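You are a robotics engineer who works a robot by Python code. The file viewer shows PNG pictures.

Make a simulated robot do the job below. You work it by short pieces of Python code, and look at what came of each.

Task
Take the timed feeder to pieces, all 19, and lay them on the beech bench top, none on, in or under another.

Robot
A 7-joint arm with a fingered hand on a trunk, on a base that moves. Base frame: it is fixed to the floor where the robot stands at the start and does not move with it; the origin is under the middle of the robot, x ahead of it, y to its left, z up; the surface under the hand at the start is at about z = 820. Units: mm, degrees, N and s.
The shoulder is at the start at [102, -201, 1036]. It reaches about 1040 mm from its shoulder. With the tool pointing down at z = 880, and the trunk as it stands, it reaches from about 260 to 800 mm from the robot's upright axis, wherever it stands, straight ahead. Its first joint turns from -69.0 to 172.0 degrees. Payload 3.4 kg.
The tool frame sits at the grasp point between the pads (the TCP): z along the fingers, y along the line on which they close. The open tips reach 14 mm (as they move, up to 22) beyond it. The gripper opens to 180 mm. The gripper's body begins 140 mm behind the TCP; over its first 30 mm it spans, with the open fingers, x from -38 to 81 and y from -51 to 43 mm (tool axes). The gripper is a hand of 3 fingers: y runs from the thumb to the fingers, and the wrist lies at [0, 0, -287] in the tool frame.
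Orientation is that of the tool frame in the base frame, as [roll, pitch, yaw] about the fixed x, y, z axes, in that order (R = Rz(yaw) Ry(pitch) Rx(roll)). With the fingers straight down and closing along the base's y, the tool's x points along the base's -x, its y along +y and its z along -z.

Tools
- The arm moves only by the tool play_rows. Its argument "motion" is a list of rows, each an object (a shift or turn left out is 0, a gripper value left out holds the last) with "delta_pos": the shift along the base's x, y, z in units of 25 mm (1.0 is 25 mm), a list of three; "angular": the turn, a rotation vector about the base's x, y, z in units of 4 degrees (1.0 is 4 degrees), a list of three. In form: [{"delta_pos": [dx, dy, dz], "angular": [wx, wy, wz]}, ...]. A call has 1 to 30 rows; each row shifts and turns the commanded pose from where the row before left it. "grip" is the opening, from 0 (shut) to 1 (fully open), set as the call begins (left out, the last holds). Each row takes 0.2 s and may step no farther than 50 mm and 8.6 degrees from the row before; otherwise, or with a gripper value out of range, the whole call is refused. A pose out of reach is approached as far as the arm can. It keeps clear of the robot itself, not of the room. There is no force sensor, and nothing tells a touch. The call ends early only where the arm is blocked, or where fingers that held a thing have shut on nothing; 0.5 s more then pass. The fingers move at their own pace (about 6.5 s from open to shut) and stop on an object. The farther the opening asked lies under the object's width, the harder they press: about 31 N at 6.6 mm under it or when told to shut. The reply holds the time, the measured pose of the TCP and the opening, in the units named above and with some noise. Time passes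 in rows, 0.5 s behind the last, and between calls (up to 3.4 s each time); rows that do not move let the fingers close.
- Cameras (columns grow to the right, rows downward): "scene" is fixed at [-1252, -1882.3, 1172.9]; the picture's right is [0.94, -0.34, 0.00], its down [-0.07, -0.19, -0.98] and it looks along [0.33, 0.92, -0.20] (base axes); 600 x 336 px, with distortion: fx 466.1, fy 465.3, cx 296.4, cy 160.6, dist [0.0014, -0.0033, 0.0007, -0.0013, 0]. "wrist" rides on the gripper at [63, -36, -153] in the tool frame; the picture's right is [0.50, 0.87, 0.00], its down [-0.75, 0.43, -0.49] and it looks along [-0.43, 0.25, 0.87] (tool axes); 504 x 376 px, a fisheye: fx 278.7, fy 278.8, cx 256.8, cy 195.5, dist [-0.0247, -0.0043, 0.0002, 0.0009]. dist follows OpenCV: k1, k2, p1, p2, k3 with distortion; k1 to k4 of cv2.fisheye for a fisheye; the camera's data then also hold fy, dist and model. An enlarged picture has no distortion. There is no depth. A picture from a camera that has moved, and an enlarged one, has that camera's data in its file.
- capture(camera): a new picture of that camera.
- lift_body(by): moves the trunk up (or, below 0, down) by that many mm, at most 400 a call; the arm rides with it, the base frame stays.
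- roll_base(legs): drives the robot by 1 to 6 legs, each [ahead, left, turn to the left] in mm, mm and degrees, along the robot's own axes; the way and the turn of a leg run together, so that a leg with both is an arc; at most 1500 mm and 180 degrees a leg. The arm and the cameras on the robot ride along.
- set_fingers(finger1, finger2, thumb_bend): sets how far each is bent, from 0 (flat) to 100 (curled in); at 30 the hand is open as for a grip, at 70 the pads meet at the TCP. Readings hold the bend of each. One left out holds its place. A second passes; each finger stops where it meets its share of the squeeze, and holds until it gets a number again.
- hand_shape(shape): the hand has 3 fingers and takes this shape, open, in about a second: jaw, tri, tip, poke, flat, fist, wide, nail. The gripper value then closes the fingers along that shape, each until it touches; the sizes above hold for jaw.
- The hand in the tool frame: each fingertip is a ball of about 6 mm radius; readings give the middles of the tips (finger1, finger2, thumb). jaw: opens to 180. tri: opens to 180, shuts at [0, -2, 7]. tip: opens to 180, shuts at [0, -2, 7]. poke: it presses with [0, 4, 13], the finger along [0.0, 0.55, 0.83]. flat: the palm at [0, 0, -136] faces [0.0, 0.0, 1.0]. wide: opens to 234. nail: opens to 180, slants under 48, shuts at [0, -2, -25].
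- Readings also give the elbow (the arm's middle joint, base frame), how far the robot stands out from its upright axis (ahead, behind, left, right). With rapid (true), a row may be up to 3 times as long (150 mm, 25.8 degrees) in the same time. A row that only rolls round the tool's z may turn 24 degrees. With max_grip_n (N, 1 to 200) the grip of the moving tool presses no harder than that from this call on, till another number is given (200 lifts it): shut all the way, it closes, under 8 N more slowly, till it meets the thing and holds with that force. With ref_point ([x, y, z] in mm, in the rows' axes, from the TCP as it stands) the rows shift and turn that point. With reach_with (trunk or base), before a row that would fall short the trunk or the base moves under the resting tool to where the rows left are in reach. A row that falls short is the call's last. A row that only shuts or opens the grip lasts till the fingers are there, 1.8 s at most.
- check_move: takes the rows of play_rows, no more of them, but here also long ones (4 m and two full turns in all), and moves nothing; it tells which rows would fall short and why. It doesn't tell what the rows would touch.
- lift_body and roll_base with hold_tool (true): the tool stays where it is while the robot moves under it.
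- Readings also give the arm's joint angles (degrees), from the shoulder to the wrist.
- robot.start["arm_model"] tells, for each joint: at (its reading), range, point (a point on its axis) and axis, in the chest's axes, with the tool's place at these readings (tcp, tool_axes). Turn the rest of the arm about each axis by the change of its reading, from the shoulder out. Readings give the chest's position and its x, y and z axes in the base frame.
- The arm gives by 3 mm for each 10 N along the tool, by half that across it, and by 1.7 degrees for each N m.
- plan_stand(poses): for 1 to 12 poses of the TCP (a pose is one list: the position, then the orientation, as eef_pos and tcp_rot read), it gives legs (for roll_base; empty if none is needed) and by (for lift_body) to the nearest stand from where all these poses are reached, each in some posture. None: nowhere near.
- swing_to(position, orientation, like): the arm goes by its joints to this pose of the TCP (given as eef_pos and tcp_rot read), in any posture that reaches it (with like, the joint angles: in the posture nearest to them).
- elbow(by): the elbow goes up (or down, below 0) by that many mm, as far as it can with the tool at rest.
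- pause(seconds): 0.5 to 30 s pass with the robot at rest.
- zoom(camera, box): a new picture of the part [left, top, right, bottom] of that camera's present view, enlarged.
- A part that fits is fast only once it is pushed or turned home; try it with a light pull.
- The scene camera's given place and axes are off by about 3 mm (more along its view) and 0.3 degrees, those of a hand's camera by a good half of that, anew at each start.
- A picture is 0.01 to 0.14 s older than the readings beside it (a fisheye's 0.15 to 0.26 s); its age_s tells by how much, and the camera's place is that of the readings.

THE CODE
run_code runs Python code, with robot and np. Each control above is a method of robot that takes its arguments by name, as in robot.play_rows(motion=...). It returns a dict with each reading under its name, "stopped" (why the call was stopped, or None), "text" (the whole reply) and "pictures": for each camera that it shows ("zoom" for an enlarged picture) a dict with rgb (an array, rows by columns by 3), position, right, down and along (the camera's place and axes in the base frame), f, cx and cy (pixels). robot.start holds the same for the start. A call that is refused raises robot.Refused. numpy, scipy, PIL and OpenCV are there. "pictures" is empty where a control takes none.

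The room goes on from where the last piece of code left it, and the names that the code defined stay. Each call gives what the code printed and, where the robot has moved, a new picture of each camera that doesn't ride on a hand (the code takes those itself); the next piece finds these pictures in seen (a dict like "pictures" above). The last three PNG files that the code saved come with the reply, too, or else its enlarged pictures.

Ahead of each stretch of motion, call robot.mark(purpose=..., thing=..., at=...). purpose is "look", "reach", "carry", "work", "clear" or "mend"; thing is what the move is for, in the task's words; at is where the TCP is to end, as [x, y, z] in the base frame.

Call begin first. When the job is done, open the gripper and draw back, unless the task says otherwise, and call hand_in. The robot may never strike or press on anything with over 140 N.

Request:
begin()

```text
The code runs in /workdir/runs/start0.
time_s: 0.0
eef_pos: [443.8, -23.8, 1056.2]
tcp_rot: [-179.9, 0.0, 180.0]
grip_width: 179.8
shape: jaw
bend: [30.0, 30.0, 30.0]
fingertips: [[83.3, 47.9, 6.9], [-82.9, 48.1, 7.3], [0.6, -96.0, 7.2]]
joint angles: [126.7, 26.2, -57.7, 116.9, 128.5, -115.0, 15.1]
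elbow: [431.1, -343.7, 1177.5]
trunk travel left (down, up): [-147.0, 395.0]
robot x, y, heading: [0.9, 0.1, 0.1]
stands out: [536.0, 256.0, 239.0, 428.0]
chest position: [87.8, -2.6, 1040.6]
chest axes: [[0.9595, 0.0008, -0.2818], [0.0, 1.0, 0.003], [0.2818, -0.0029, 0.9595]]
at 0 s; pictures: scene
```

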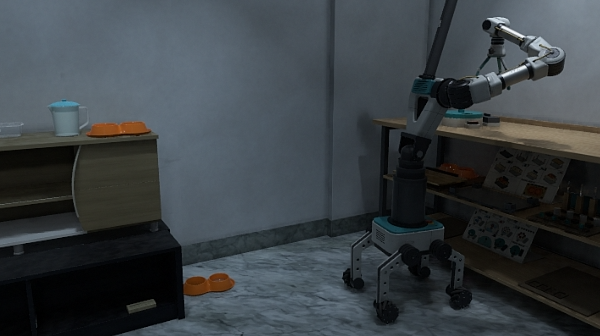

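```python
from PIL import Image
import cv2
print(robot.start.keys())
print(robot.start['arm_model'])
def save(p,name,scale=1):
    im=Image.fromarray(np.asarray(p['rgb']).astype(np.uint8))
    if scale!=1: im=im.resize((int(im.width*scale),int(im.height*scale)),Image.LANCZOS)
    im.save(name)
w=robot.capture(camera='wrist'); print(w['text']); p=w['pictures']['wrist']; print({k:v for k,v in p.items() if k!='rgb'})
save(p,'w0.png',2)
z=robot.zoom(camera='scene',box=[400,70,540,150]); save(z['pictures']['zoom'],'z0.png'); print(z['pictures']['zoom']['rgb'].shape)
z=robot.zoom(camera='scene',box=[420,130,600,280]); save(z['pictures']['zoom'],'z1.png')
```

```text
dict_keys(['stopped', 'text', 'time_s', 'eef_pos', 'tcp_rot', 'grip_width', 'shape', 'bend', 'fingertips', 'joint angles', 'elbow', 'trunk travel left (down, up)', 'robot x, y, heading', 'stands out', 'chest position', 'chest axes', 'pictures', 'arm_model'])
{'at': [126.68, 26.15, -57.67, 116.91, 128.49, -115.04, 15.06], 'range': [[-66.0, 170.0], [-23.0, 147.0], [-147.0, 147.0], [2.0, 144.0], [-164.0, 164.0], [-115.0, 115.0], [-172.0, 172.0]], 'point': [[15.1, -122.9, 0.0], [15.0, -197.8, 0.2], [97.8, -248.6, 62.6], [290.2, -342.7, 229.1], [271.2, -244.5, 292.0], [249.3, -15.4, 390.9], [265.0, -15.7, 338.2]], 'axis': [[-0.0008, -1.0, 0.0029], [0.6009, -0.0028, -0.7993], [0.7171, -0.4398, 0.5407], [-0.6966, -0.4779, 0.5351], [-0.3451, 0.8771, 0.334], [0.9259, 0.2599, 0.2743], [0.2854, -0.0052, -0.9584]], 'slides': [False, False, False, False, False, False, False], 'tcp': [331.2, -16.9, 115.6], 'tool_axes': [[-0.9584, -0.0001, -0.2854], [0.0014, 1.0, -0.005], [0.2854, -0.0052, -0.9584]]}
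taken
{'position': array([ 381.7,  -60.9, 1209.6]), 'right': array([-0.5001,  0.866 ,  0.0023]), 'down': array([0.7539, 0.434 , 0.4932]), 'along': array([ 0.4262,  0.2484, -0.8699]), 'f': 278.7, 'cx': 256.8, 'cy': 195.5, 'fy': 278.8, 'dist': array([-0.0247, -0.0043,  0.0002,  0.0009]), 'model': 'fisheye', 'age_s': 0.24}
(332, 600, 3)
at 0 s; pictures: w0.png, z0.png, z1.png
```

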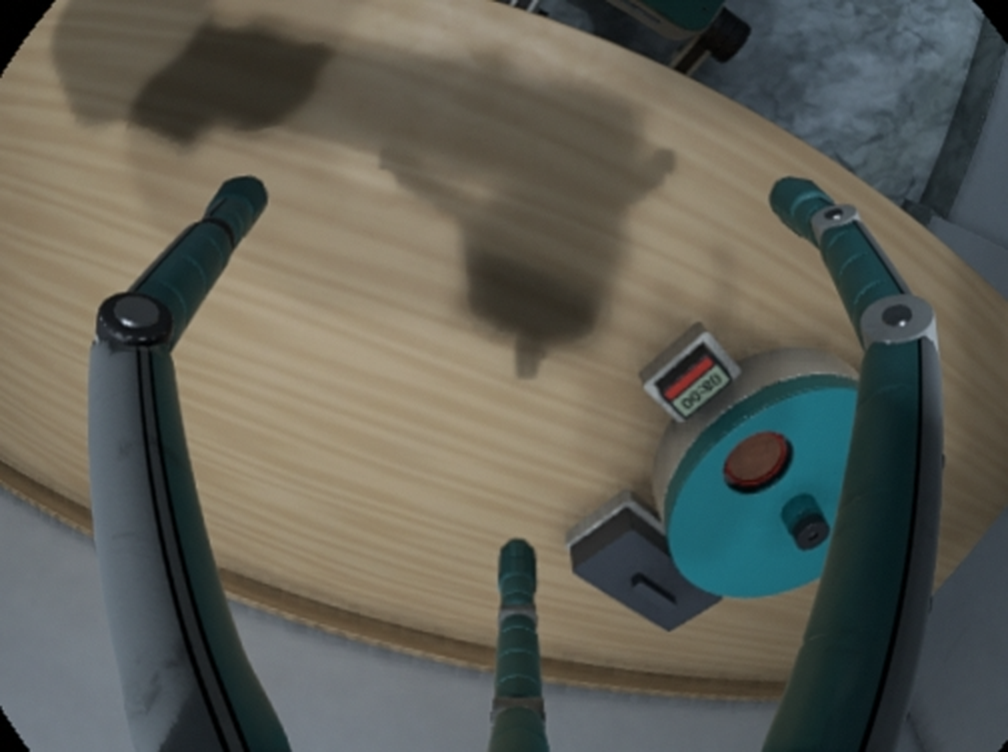

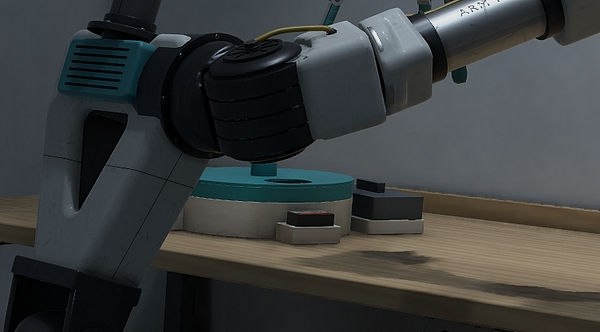

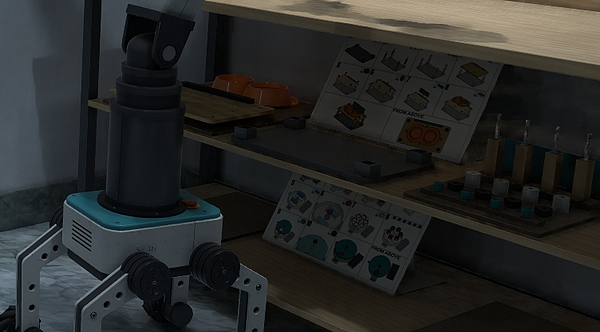

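```python
def gam(p,g=0.55):
    a=np.asarray(p['rgb']).astype(float)/255
    a=a/np.percentile(a,99.7)
    return {'rgb':(np.clip(a,0,1)**g*255).astype(np.uint8)}
def zavg(cam,box,n=6):
    acc=[]
    for i in range(n):
        z=robot.zoom(camera=cam,box=box)['pictures']['zoom']; acc.append(np.asarray(z['rgb']).astype(float))
    z=dict(z); z['rgb']=np.mean(acc,0); return z
z=zavg('scene',[492,205,556,270]); save(gam(z,0.8),'z0.png',2.5);print(z['rgb'].shape)
z=zavg('scene',[440,100,505,135]); save(gam(z,0.7),'z1.png',2)
z=zavg('wrist',[270,150,450,330]); save(gam(z,0.8),'z2.png',2); print({k:v for k,v in z.items() if k!='rgb'},z['rgb'].shape)
```

```text
(332, 600, 3)
{'position': array([ 381.7,  -60.9, 1209.6]), 'right': array([-0.5001,  0.866 ,  0.0023]), 'down': array([0.7539, 0.434 , 0.4932]), 'along': array([ 0.4262,  0.2484, -0.8699]), 'f': 554.2, 'cx': -26.8, 'cy': 123.1, 'age_s': 0.24} (504, 504, 3)
at 0 s; pictures: z0.png, z1.png, z2.png
```

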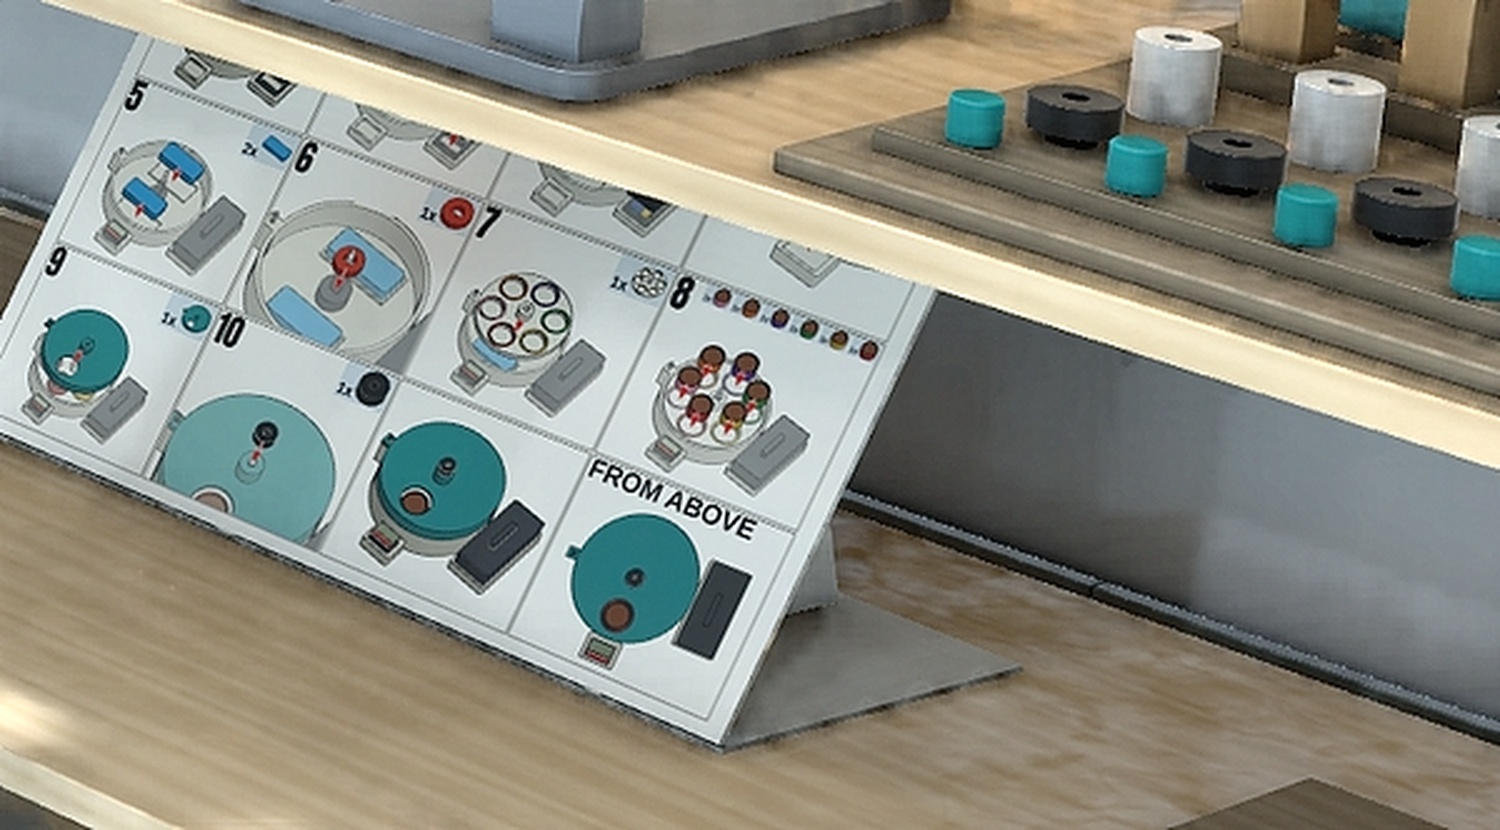

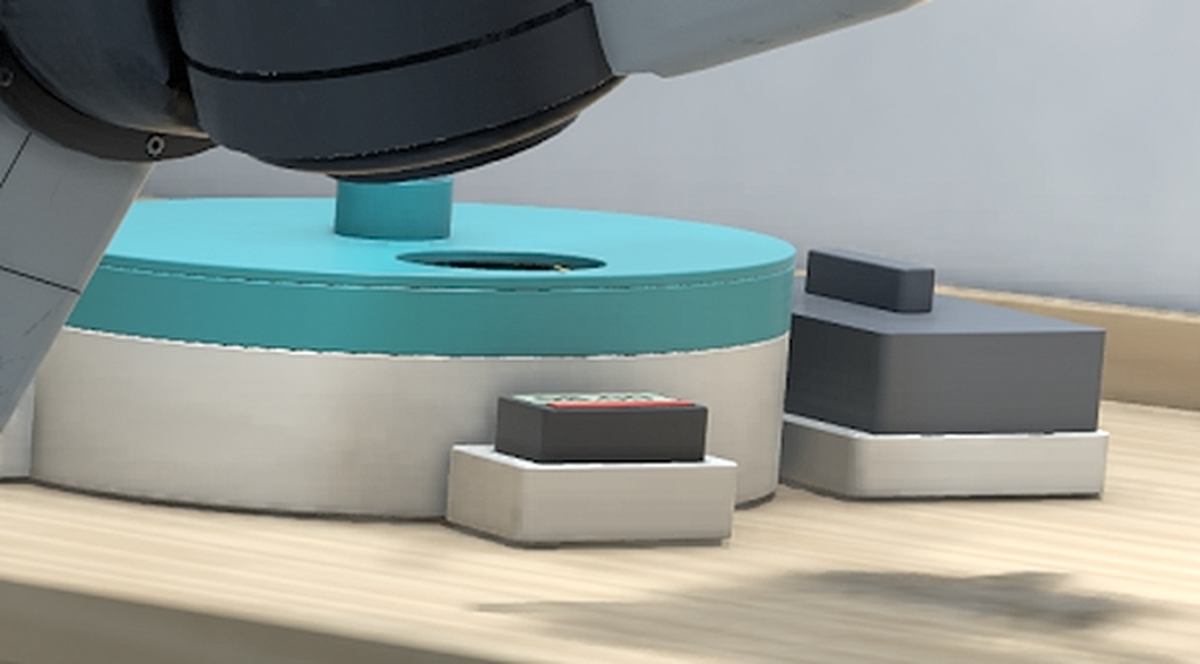

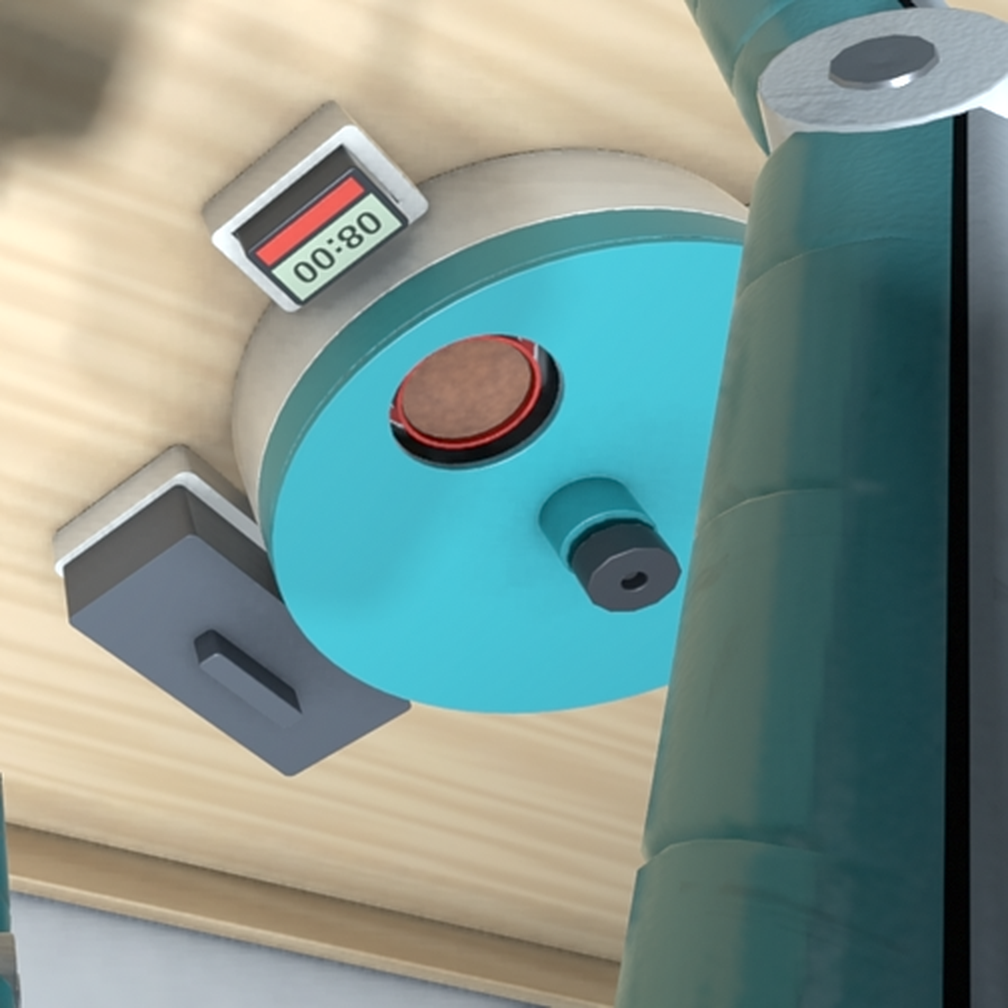

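```python
z=zavg('scene',[502,208,546,234],10); save(gam(z,0.8),'z0.png',2.5)
z=zavg('scene',[498,215,528,235],10); save(gam(z,0.8),'z1.png',2.5)
z=zavg('scene',[518,222,548,242],10); save(gam(z,0.8),'z2.png',2.5)
```

```text
at 0 s; pictures: z0.png, z1.png, z2.png
```

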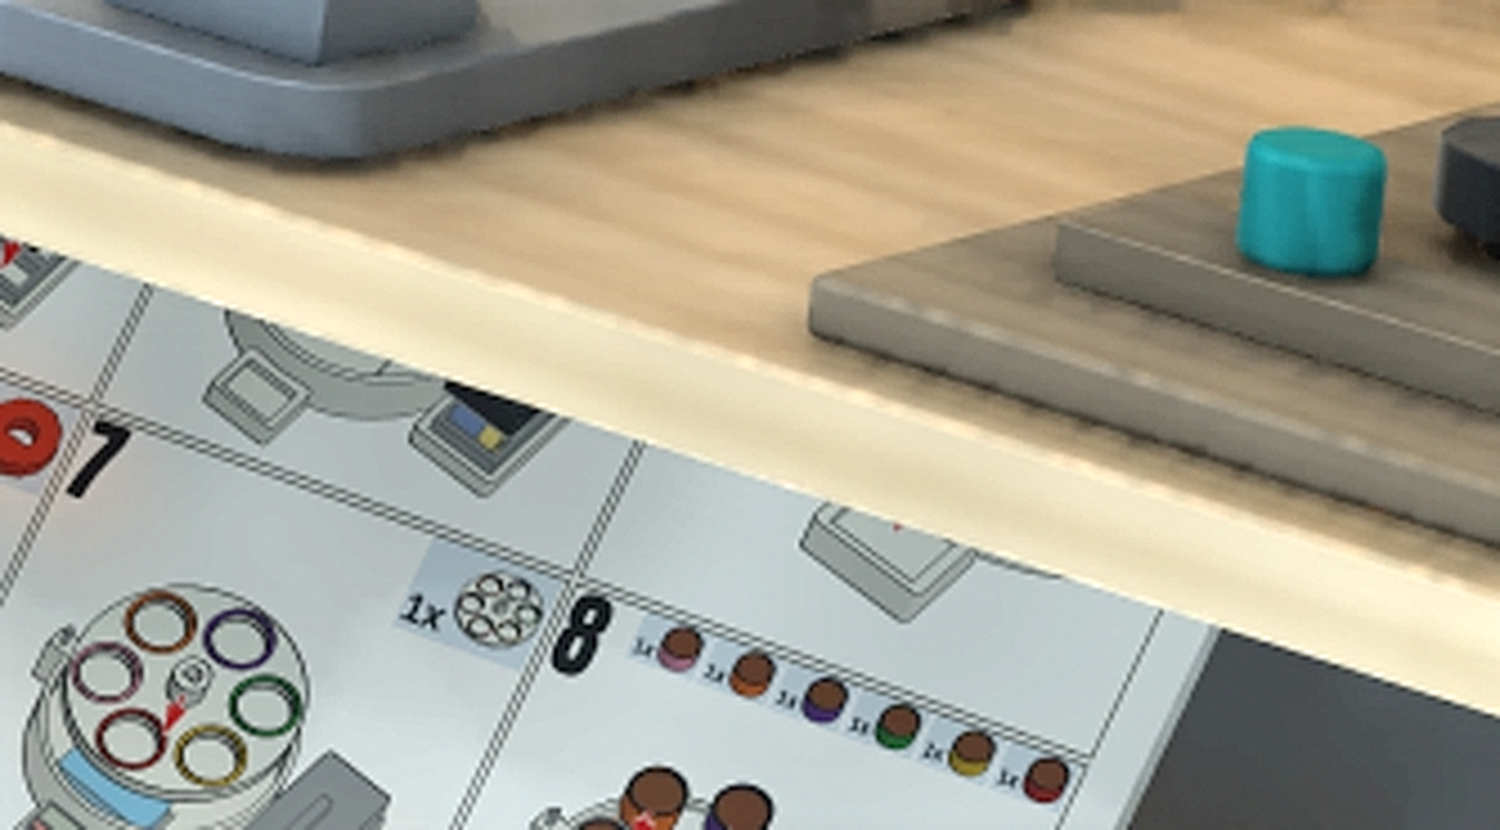

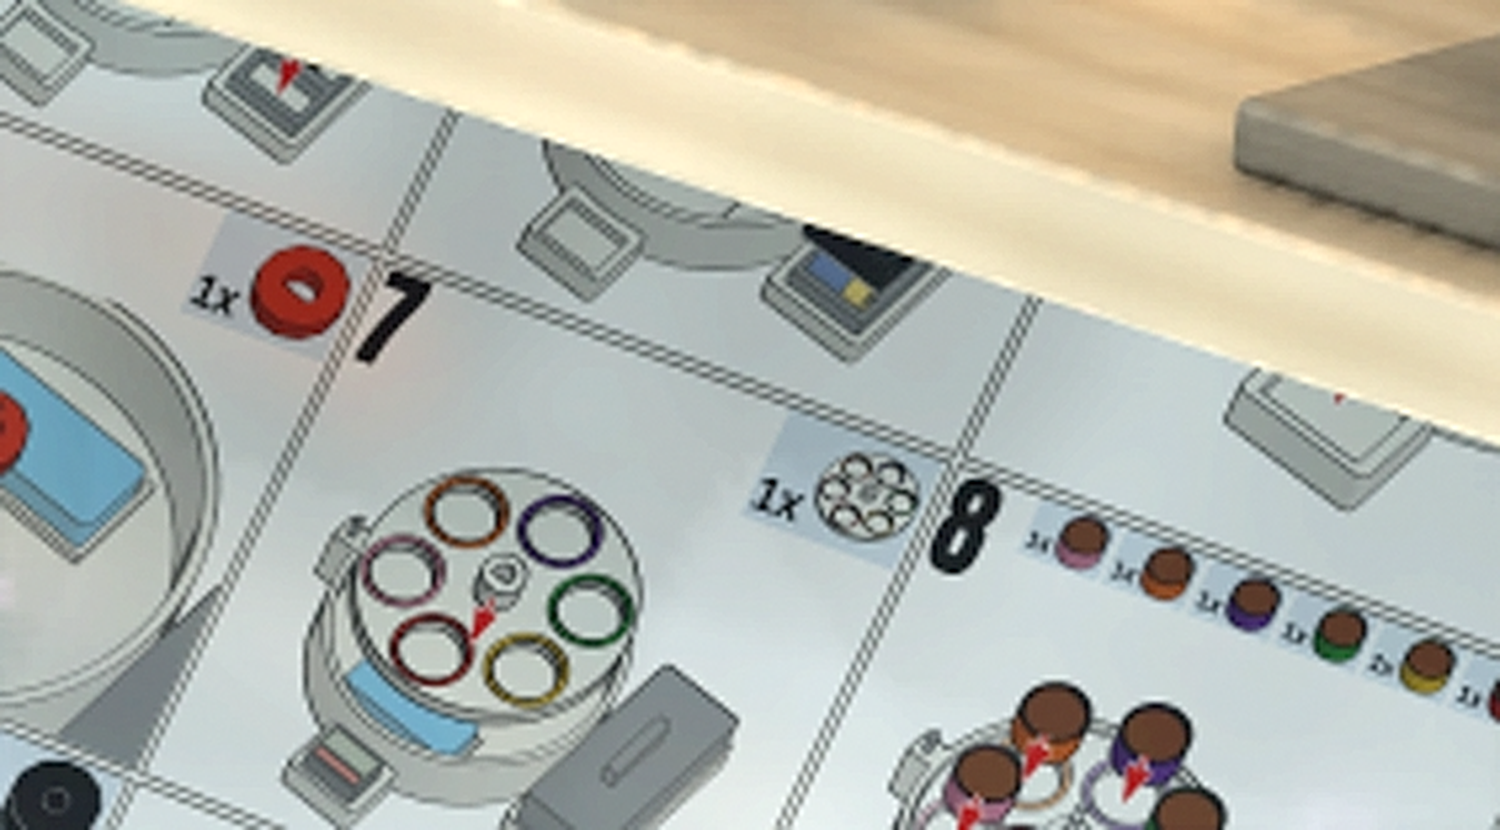

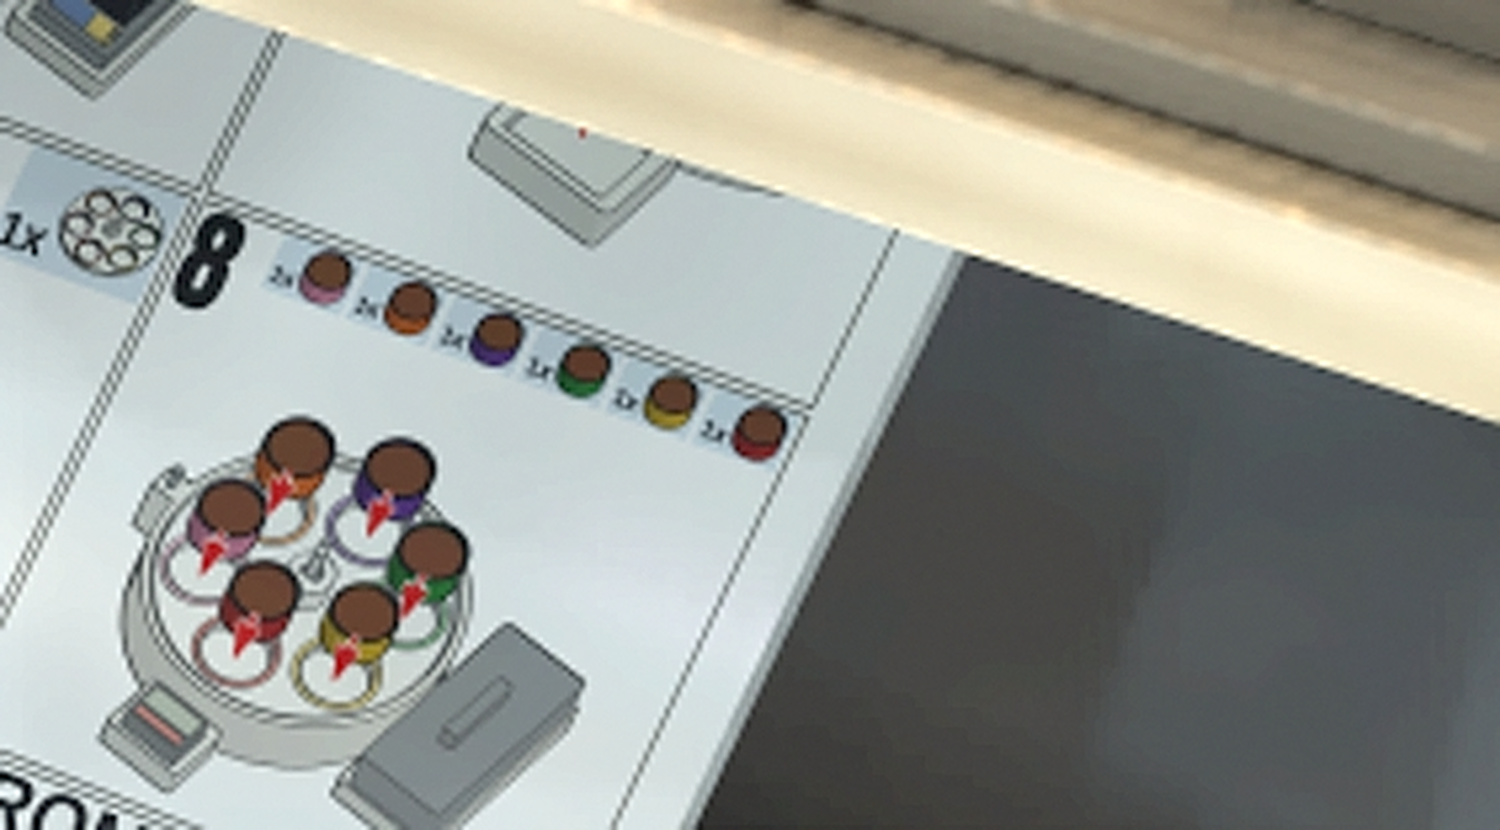

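```python
from scipy.spatial.transform import Rotation as Rot
from PIL import ImageDraw
def proj(p,P):
    P=np.asarray(P,float); d=P-np.asarray(p['position'])
    x=d@np.asarray(p['right']); y=d@np.asarray(p['down']); zc=d@np.asarray(p['along'])
    f=p['f']; fy=p.get('fy',f)
    if p.get('model')=='fisheye':
        r=np.hypot(x,y); th=np.arctan2(r,zc); k=p['dist']
        td=th*(1+k[0]*th**2+k[1]*th**4+k[2]*th**6+k[3]*th**8); s=td/np.maximum(r,1e-9)
        return np.stack([p['cx']+f*x*s,p['cy']+fy*y*s],-1)
    a=x/zc;b=y/zc
    if 'dist' in p and p['dist'] is not None and len(p['dist'])==5:
        k1,k2,p1,p2,k3=p['dist']; r2=a*a+b*b; g=1+k1*r2+k2*r2*r2+k3*r2**3
        a,b=a*g+2*p1*a*b+p2*(r2+2*a*a), b*g+p1*(r2+2*b*b)+2*p2*a*b
    return np.stack([p['cx']+f*a,p['cy']+fy*b],-1)
def ray(p,uv):
    f=p['f']; fy=p.get('fy',f)
    a=(uv[0]-p['cx'])/f; b=(uv[1]-p['cy'])/fy
    if p.get('model')=='fisheye':
        td=np.hypot(a,b); k=p['dist']; th=td
        for i in range(20): th=td/(1+k[0]*th**2+k[1]*th**4+k[2]*th**6+k[3]*th**8)
        v=np.array([a/td*np.sin(th),b/td*np.sin(th),np.cos(th)])
    else: v=np.array([a,b,1.])
    d=v[0]*np.asarray(p['right'])+v[1]*np.asarray(p['down'])+v[2]*np.asarray(p['along'])
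    return np.asarray(p['position'],float),d/np.linalg.norm(d)
def onz(p,uv,z):
    o,d=ray(p,uv); return o+d*(z-o[2])/d[2]
def tri(obs):
    A=np.zeros((3,3));b=np.zeros(3);R=[]
    for p,uv in obs:
        o,d=ray(p,uv); M=np.eye(3)-np.outer(d,d); A+=M; b+=M@o; R.append((o,M))
    X=np.linalg.solve(A,b); return X,[round(float(np.linalg.norm(M@(X-o))),1) for o,M in R]
def ortho(p,z,xr,yr,s=2,grid=50,g=0.8,name=None):
    # picture: up=+x, left=+y
    H=int((xr[1]-xr[0])*s);W=int((yr[1]-yr[0])*s)
    X=xr[1]-(np.arange(H))/s; Y=yr[1]-(np.arange(W))/s
    XX,YY=np.meshgrid(X,Y,indexing='ij')
    uv=proj(p,np.stack([XX,YY,np.full_like(XX,z)],-1)).astype(np.float32)
    src=gam(p,g)['rgb']
    im=Image.fromarray(cv2.remap(src,uv[...,0],uv[...,1],cv2.INTER_CUBIC))
    if grid:
        d=ImageDraw.Draw(im,'RGBA')
        for x in np.arange(np.ceil(xr[0]/grid)*grid,xr[1],grid):
            v=(xr[1]-x)*s; d.line([(0,v),(W,v)],fill=(255,255,0,70)); d.text((2,v+1),'%d'%x,fill=(255,0,255,255))
        for y in np.arange(np.ceil(yr[0]/grid)*grid,yr[1],grid):
            u=(yr[1]-y)*s; d.line([(u,0),(u,H)],fill=(255,255,0,70)); d.text((u+2,2),'%d'%y,fill=(255,0,255,255))
    if name: im.save(name)
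    return im
def cavg(cam='wrist',n=4):
    acc=[]
    for i in range(n):
        z=robot.capture(camera=cam)['pictures'][cam]; acc.append(np.asarray(z['rgb']).astype(float))
    z=dict(z); z['rgb']=np.mean(acc,0); return z
W0=cavg()
ortho(W0,820,(150,950),(-800,700),1,100,name='o0.png')
S0=zavg('scene',[440,100,505,135]); Z0=zavg('wrist',[270,150,450,330])
print({k:v for k,v in S0.items() if k!='rgb'})
SB=zavg('scene',[365,95,600,175]); save(gam(SB,0.7),'z1.png',2.5)
```

```text
{'position': array([-1252. , -1882.3,  1172.9]), 'right': array([ 0.9402, -0.3406,  0.    ]), 'down': array([-0.0693, -0.1914, -0.9791]), 'along': array([ 0.3335,  0.9205, -0.2036]), 'f': 4287.4, 'cx': -1322.6, 'cy': 563.8, 'age_s': 0.112}
at 0 s; pictures: o0.png, z1.png
```

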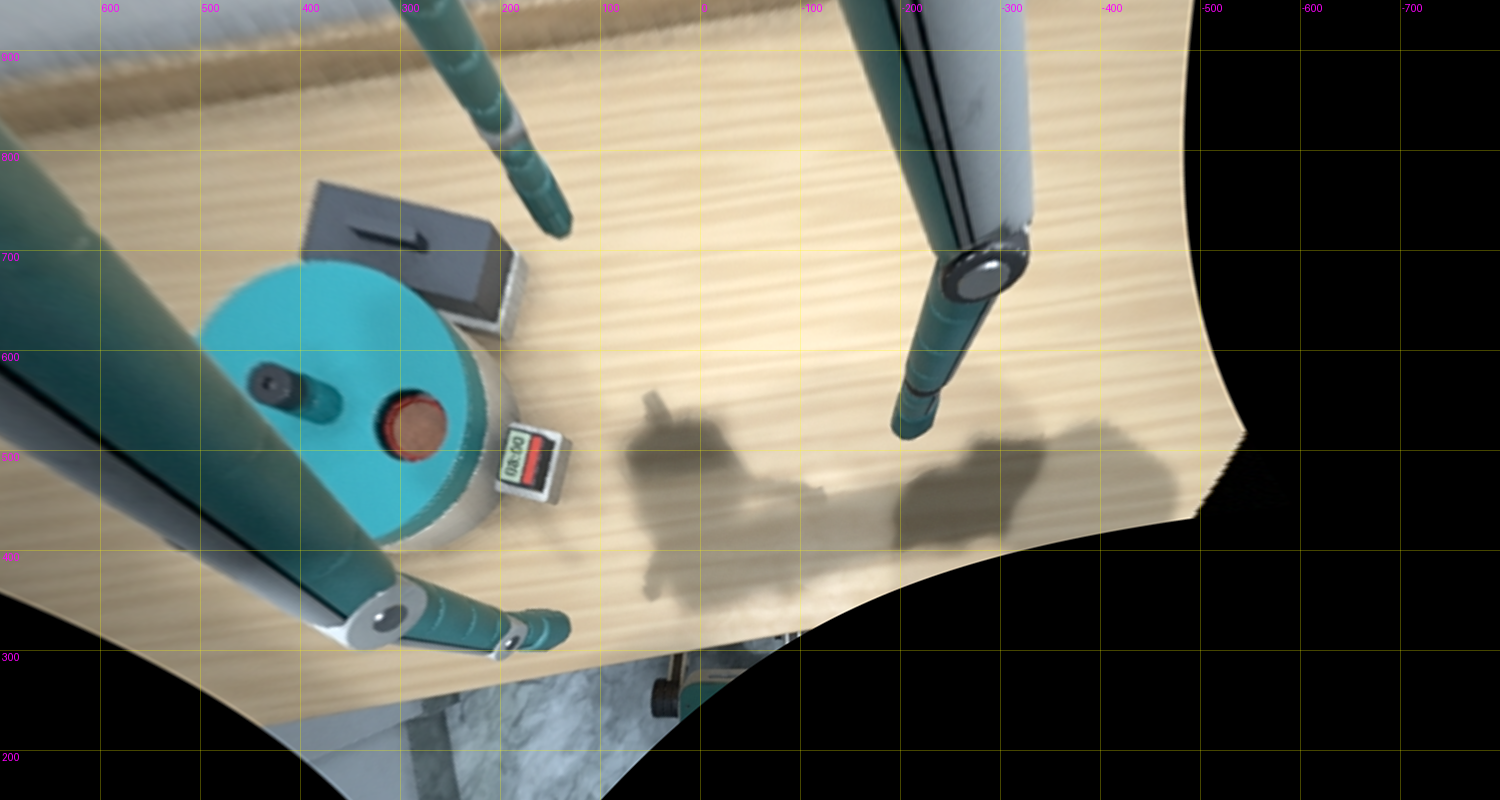

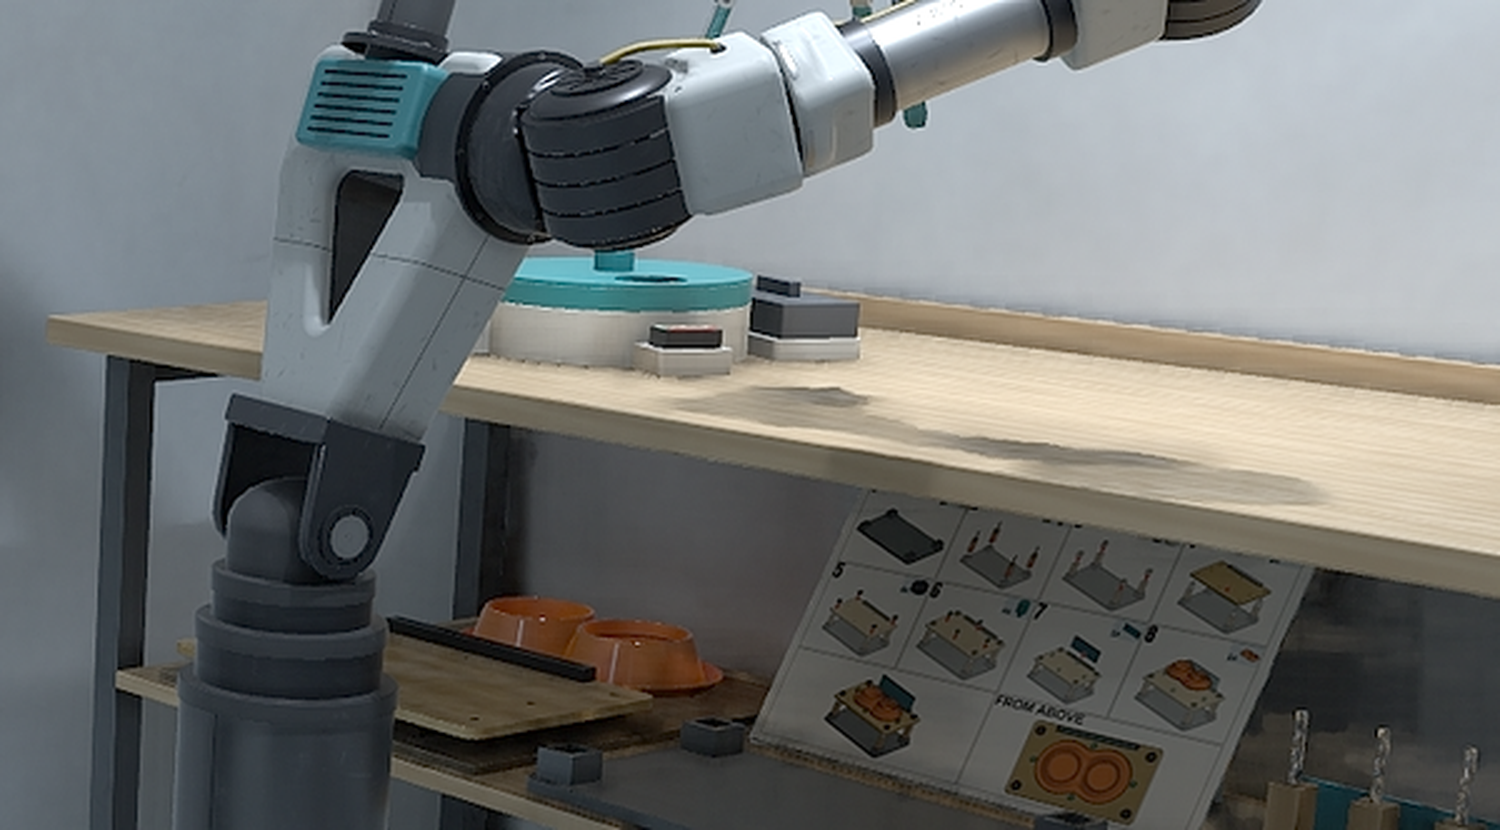

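```python
np.set_printoptions(precision=1,suppress=True)
h=lambda u,v,s=2:((u+.5)/s-.5,(v+.5)/s-.5)
for n,a,b in [('timer f-x',(361,166),(541,411)),('timer f+x',(249,250),(707,406)),('timer b-x',(411,223),(497,397)),
  ('cover f-x',(192,533),(882,334)),('cover f+x',(70,622),(1105,329)),('handle f-x',(215,652),(902,270)),('handle f+x',(200,665),(934,268)),
  ('sock f-x',(352,123),(520,471)),('sock f+x',(211,236),(737,463)),('sock bot f-x',(331,99),(520,546)),('bat bot f-x',(181,443),(855,499)),('bat top f-x',(188,471),(855,440)),
  ('hole',(476,401),(502,261)),('hub base',(589,520),(393,233))]:
    print(n,*tri([(Z0,h(*a)),(S0,h(*b))]))
for z in (900,920,930,940,950): print(z,onz(Z0,h(634,579),z))
ortho(Z0,890,(380,760),(100,480),3,20,name='o0.png')
```

```text
timer f-x [455.  135.5 871.9] [6.6, 6.6]
timer f+x [500.7 121.9 872.5] [7.9, 7.9]
timer b-x [463.  164.  872.7] [6.7, 6.7]
cover f-x [612.7 177.5 882.1] [7.8, 7.8]
cover f+x [682.7 164.2 880.8] [9.2, 9.2]
handle f-x [651.9 214.5 896.2] [7.8, 7.8]
handle f+x [661.9 213.3 896.4] [8.6, 8.6]
sock f-x [447.  132.4 855. ] [6.2, 6.2]
sock f+x [508.3 116.  855.9] [7.6, 7.6]
sock bot f-x [447.7 131.5 833.3] [6.7, 6.7]
bat bot f-x [607.  178.1 832.7] [8.7, 8.7]
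bat top f-x [606.8 178.6 850.4] [7.8, 7.8]
hole [496.1 205.5 907.6] [6.7, 6.7]
hub base [514.8 276.8 909. ] [6.6, 6.6]
900 [528.7 332.4 900. ]
920 [519.2 307.  920. ]
930 [514.5 294.3 930. ]
940 [509.7 281.6 940. ]
950 [505.  268.9 950. ]
at 0 s; pictures: o0.png
```

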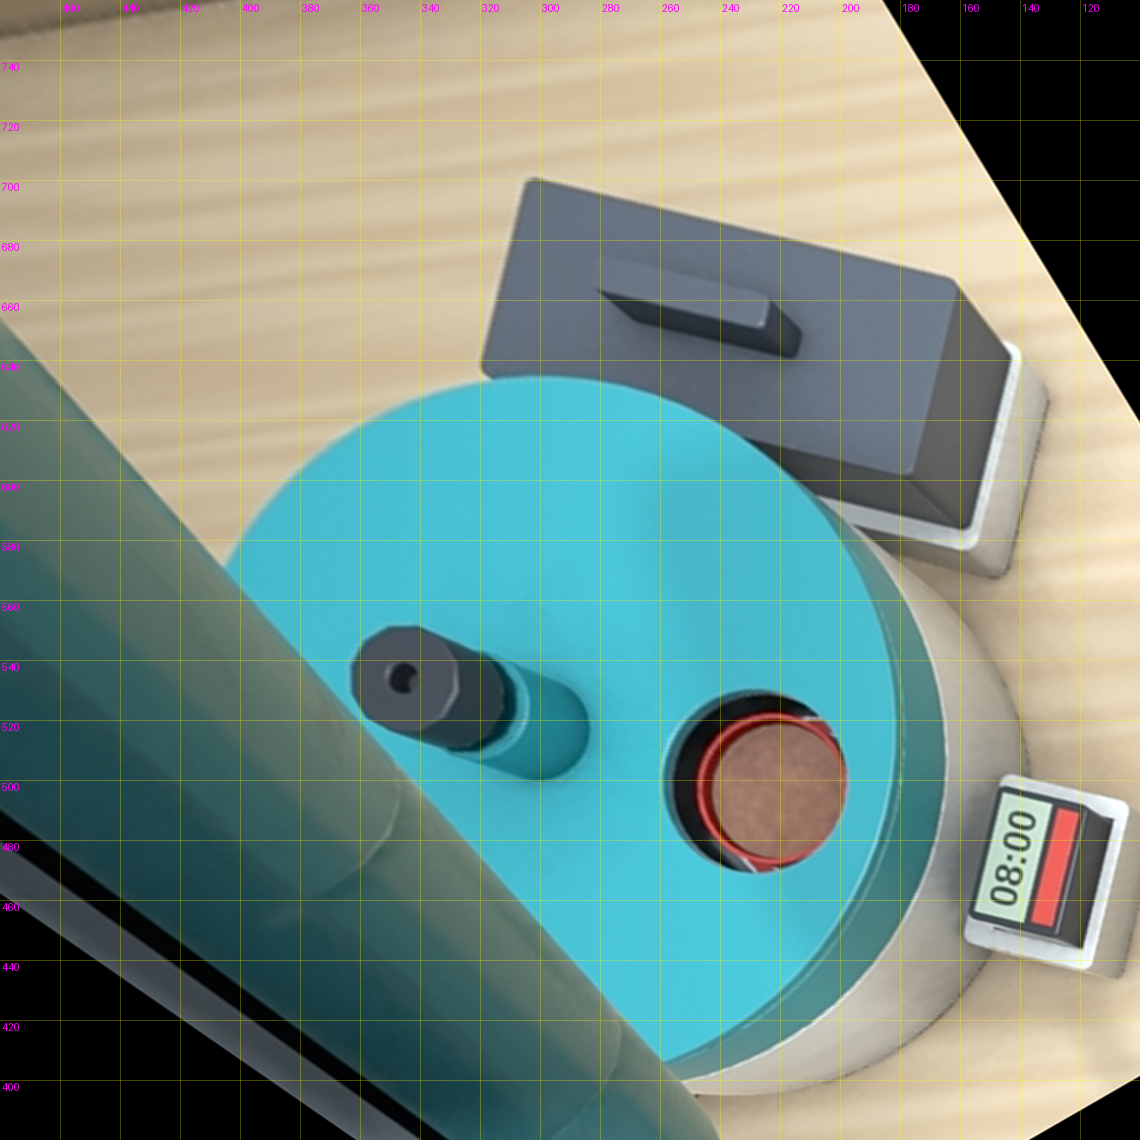

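```python
z=zavg('scene',[492,240,526,258],10); save(gam(z,0.8),'z0.png',2.5)
z=zavg('scene',[466,226,506,250],10); save(gam(z,0.8),'z1.png',2.5)
z=zavg('scene',[468,207,508,233],10); save(gam(z,0.8),'z2.png',2.5)
poses=[[515,290,930,180,0,180],[680,310,850,180,0,180],[680,310,980,180,0,180],[515,370,1000,180,0,180],[450,-300,860,180,0,180],[750,-200,860,180,0,180],[750,50,860,180,0,180]]
print(robot.plan_stand(poses=poses)['text'])
for p_ in poses: print(p_,robot.plan_stand(poses=[p_])['text'])
```

```text
legs: [[75.0, 150.0, 0.0], [0.0, 0.0, 15.0]]
by: 0.0
[515, 290, 930, 180, 0, 180] legs: [[75.0, 75.0, 0.0]]
by: 0.0
[680, 310, 850, 180, 0, 180] legs: [[75.0, 75.0, 0.0], [0.0, 0.0, 15.0]]
by: -100.0
[680, 310, 980, 180, 0, 180] legs: [[75.0, 150.0, 0.0], [0.0, 0.0, 15.0]]
by: 0.0
[515, 370, 1000, 180, 0, 180] legs: [[75.0, 75.0, 0.0], [0.0, 0.0, 15.0]]
by: 0.0
[450, -300, 860, 180, 0, 180] legs: []
by: 0.0
[750, -200, 860, 180, 0, 180] legs: [[75.0, 0.0, 0.0]]
by: 0.0
[750, 50, 860, 180, 0, 180] legs: [[75.0, 75.0, 0.0]]
by: 0.0
at 0 s; pictures: scene, z0.png, z1.png, z2.png
```

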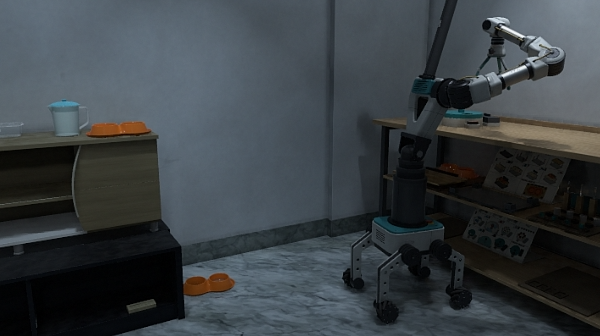

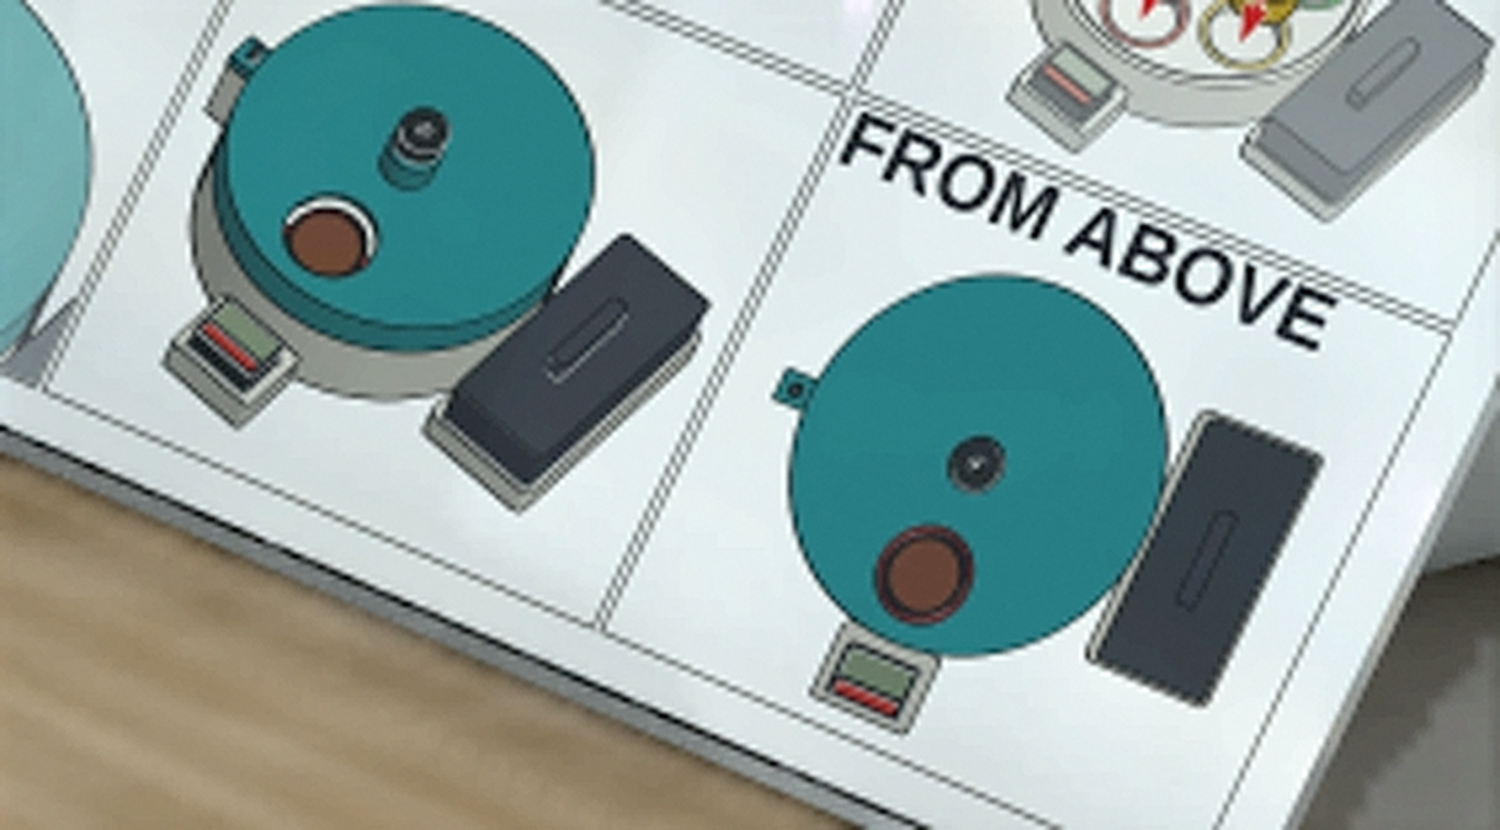

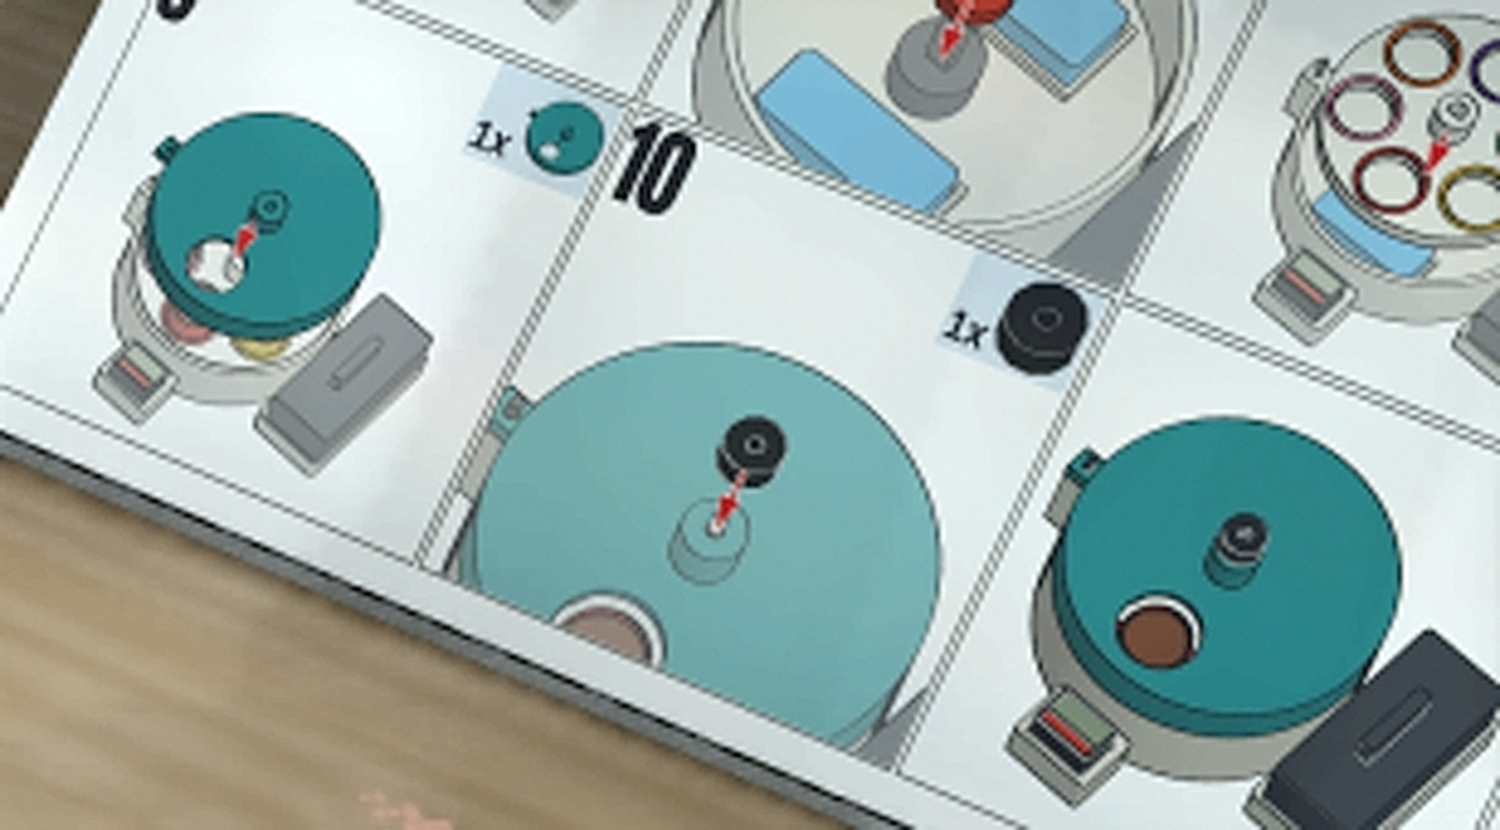

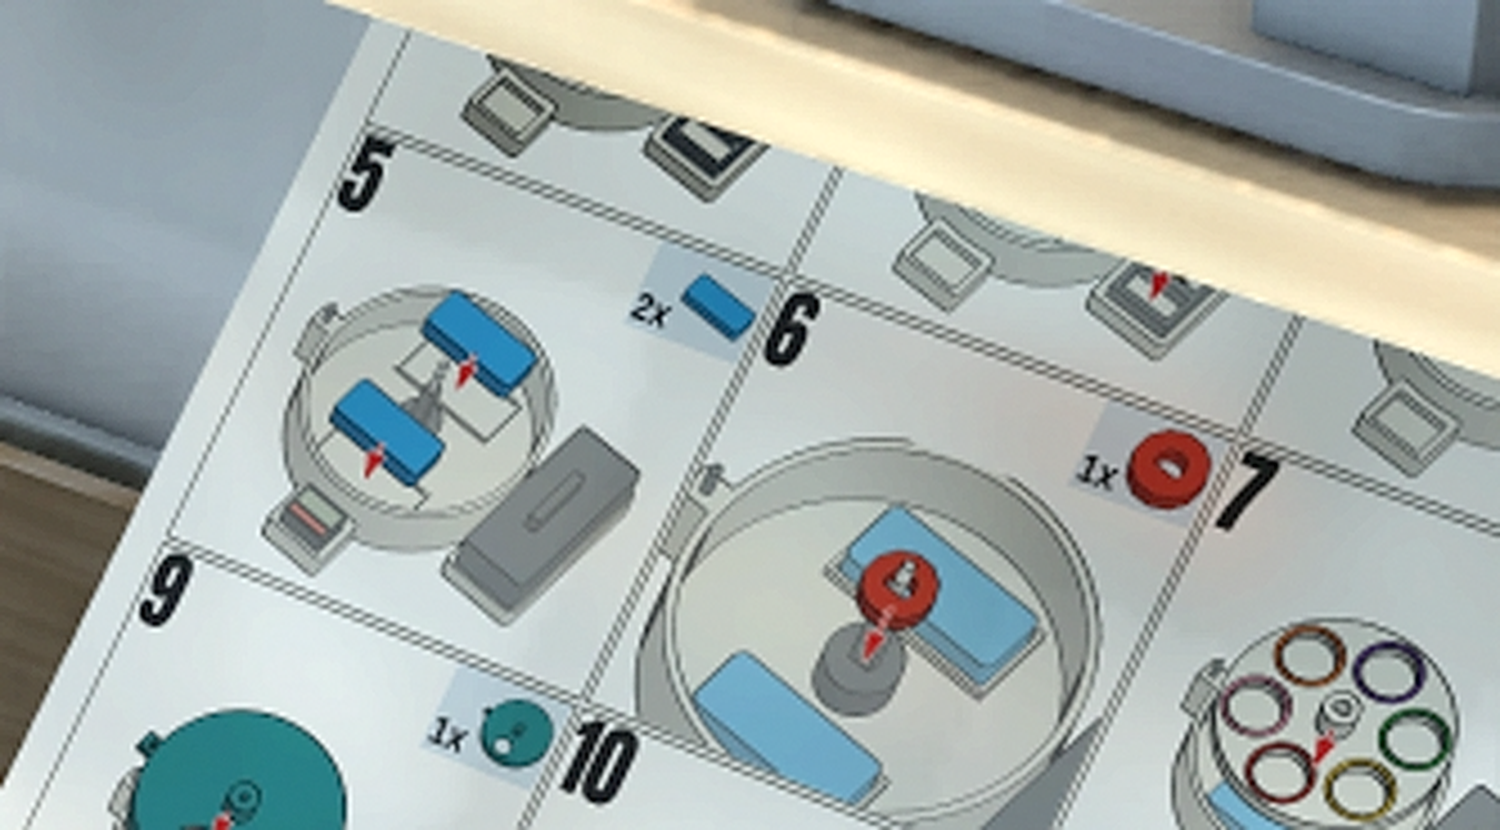

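```python
SF=zavg('scene',[320,180,600,336],4); save(gam(SF,0.6),'z0.png',2.5)
ZF=zavg('wrist',[240,0,480,150],4); save(gam(ZF,0.6),'z1.png',2.5)
AM=robot.start['arm_model']
def fk(q):
    R=np.eye(3);t=np.zeros(3); pts=[]
    for i in range(7):
        a=np.array(AM['axis'][i]);a=a/np.linalg.norm(a);p=np.array(AM['point'][i])
        pts.append(R@p+t)
        Ri=Rot.from_rotvec(a*np.radians(q[i]-AM['at'][i])).as_matrix()
        t=R@(p-Ri@p)+t; R=R@Ri
    return R@np.array(AM['tcp'])+t, R@np.array(AM['tool_axes']).T, pts
q=np.array(AM['at']); 
for e in (2,20,30,40,60,117):
    q[3]=e; P,R,pts=fk(q); print(e,np.linalg.norm(pts[5]-pts[1]))
cur=np.array(robot.start['eef_pos'])
for T in [[515,290,1000],[515,290,930],[515,370,880],[660,250,880],[680,310,850],[750,50,860],[750,-200,860],[800,-200,860]]:
    print(T,robot.check_move(motion=[{'delta_pos':list((np.array(T)-cur)/25)}])['text'])
```

```text
2 744.9973852823996
20 752.257334695762
30 748.3102430530159
40 738.690236452839
60 702.7710867072798
117 490.280696330202
[515, 290, 1000] every row is in reach
fingertips at the last pose, as now bent (base frame): [[430.0, 340.0, 993.0], [596.0, 340.0, 993.0], [513.0, 196.0, 993.0]]
[515, 290, 930] every row is in reach
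fingertips at the last pose, as now bent (base frame): [[430.0, 340.0, 923.0], [596.0, 340.0, 923.0], [513.0, 196.0, 923.0]]
[515, 370, 880] would fall short: row 1 (row 1: joint 2 at its end (1 is at the shoulder); short by 37.0 mm and 0.0 degrees; no clear posture reaches the last pose from here; it does with the base 71.0 mm ahead and 71.0 to the left; it does with the tool turned by [15.0, 0.0, 0.0] degrees about the base axes; with reach_with the robot looks for a place from which the rows are in reach)
fingertips at the last pose, as now bent (base frame): [[430.0, 420.0, 873.0], [596.0, 420.0, 873.0], [513.0, 276.0, 873.0]]
[660, 250, 880] every row is in reach
fingertips at the last pose, as now bent (base frame): [[575.0, 300.0, 873.0], [741.0, 300.0, 873.0], [658.0, 156.0, 873.0]]
[680, 310, 850] would fall short: row 1 (row 1: joint 2 at its end (1 is at the shoulder); short by 51.0 mm and 0.0 degrees; no clear posture reaches the last pose from here; it does with the base 71.0 mm ahead and 71.0 to the left; it does with the tool turned by [30.0, 0.0, 0.0] degrees about the base axes; with reach_with the robot looks for a place from which the rows are in reach)
fingertips at the last pose, as now bent (base frame): [[595.0, 360.0, 843.0], [761.0, 360.0, 843.0], [678.0, 216.0, 843.0]]
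[750, 50, 860] every row is in reach
fingertips at the last pose, as now bent (base frame): [[665.0, 100.0, 853.0], [831.0, 100.0, 853.0], [748.0, -44.0, 853.0]]
[750, -200, 860] every row is in reach
fingertips at the last pose, as now bent (base frame): [[665.0, -150.0, 853.0], [831.0, -150.0, 853.0], [748.0, -294.0, 853.0]]
[800, -200, 860] every row is in reach
fingertips at the last pose, as now bent (base frame): [[715.0, -150.0, 853.0], [881.0, -150.0, 853.0], [798.0, -294.0, 853.0]]
at 0 s; pictures: scene, z0.png, z1.png
```

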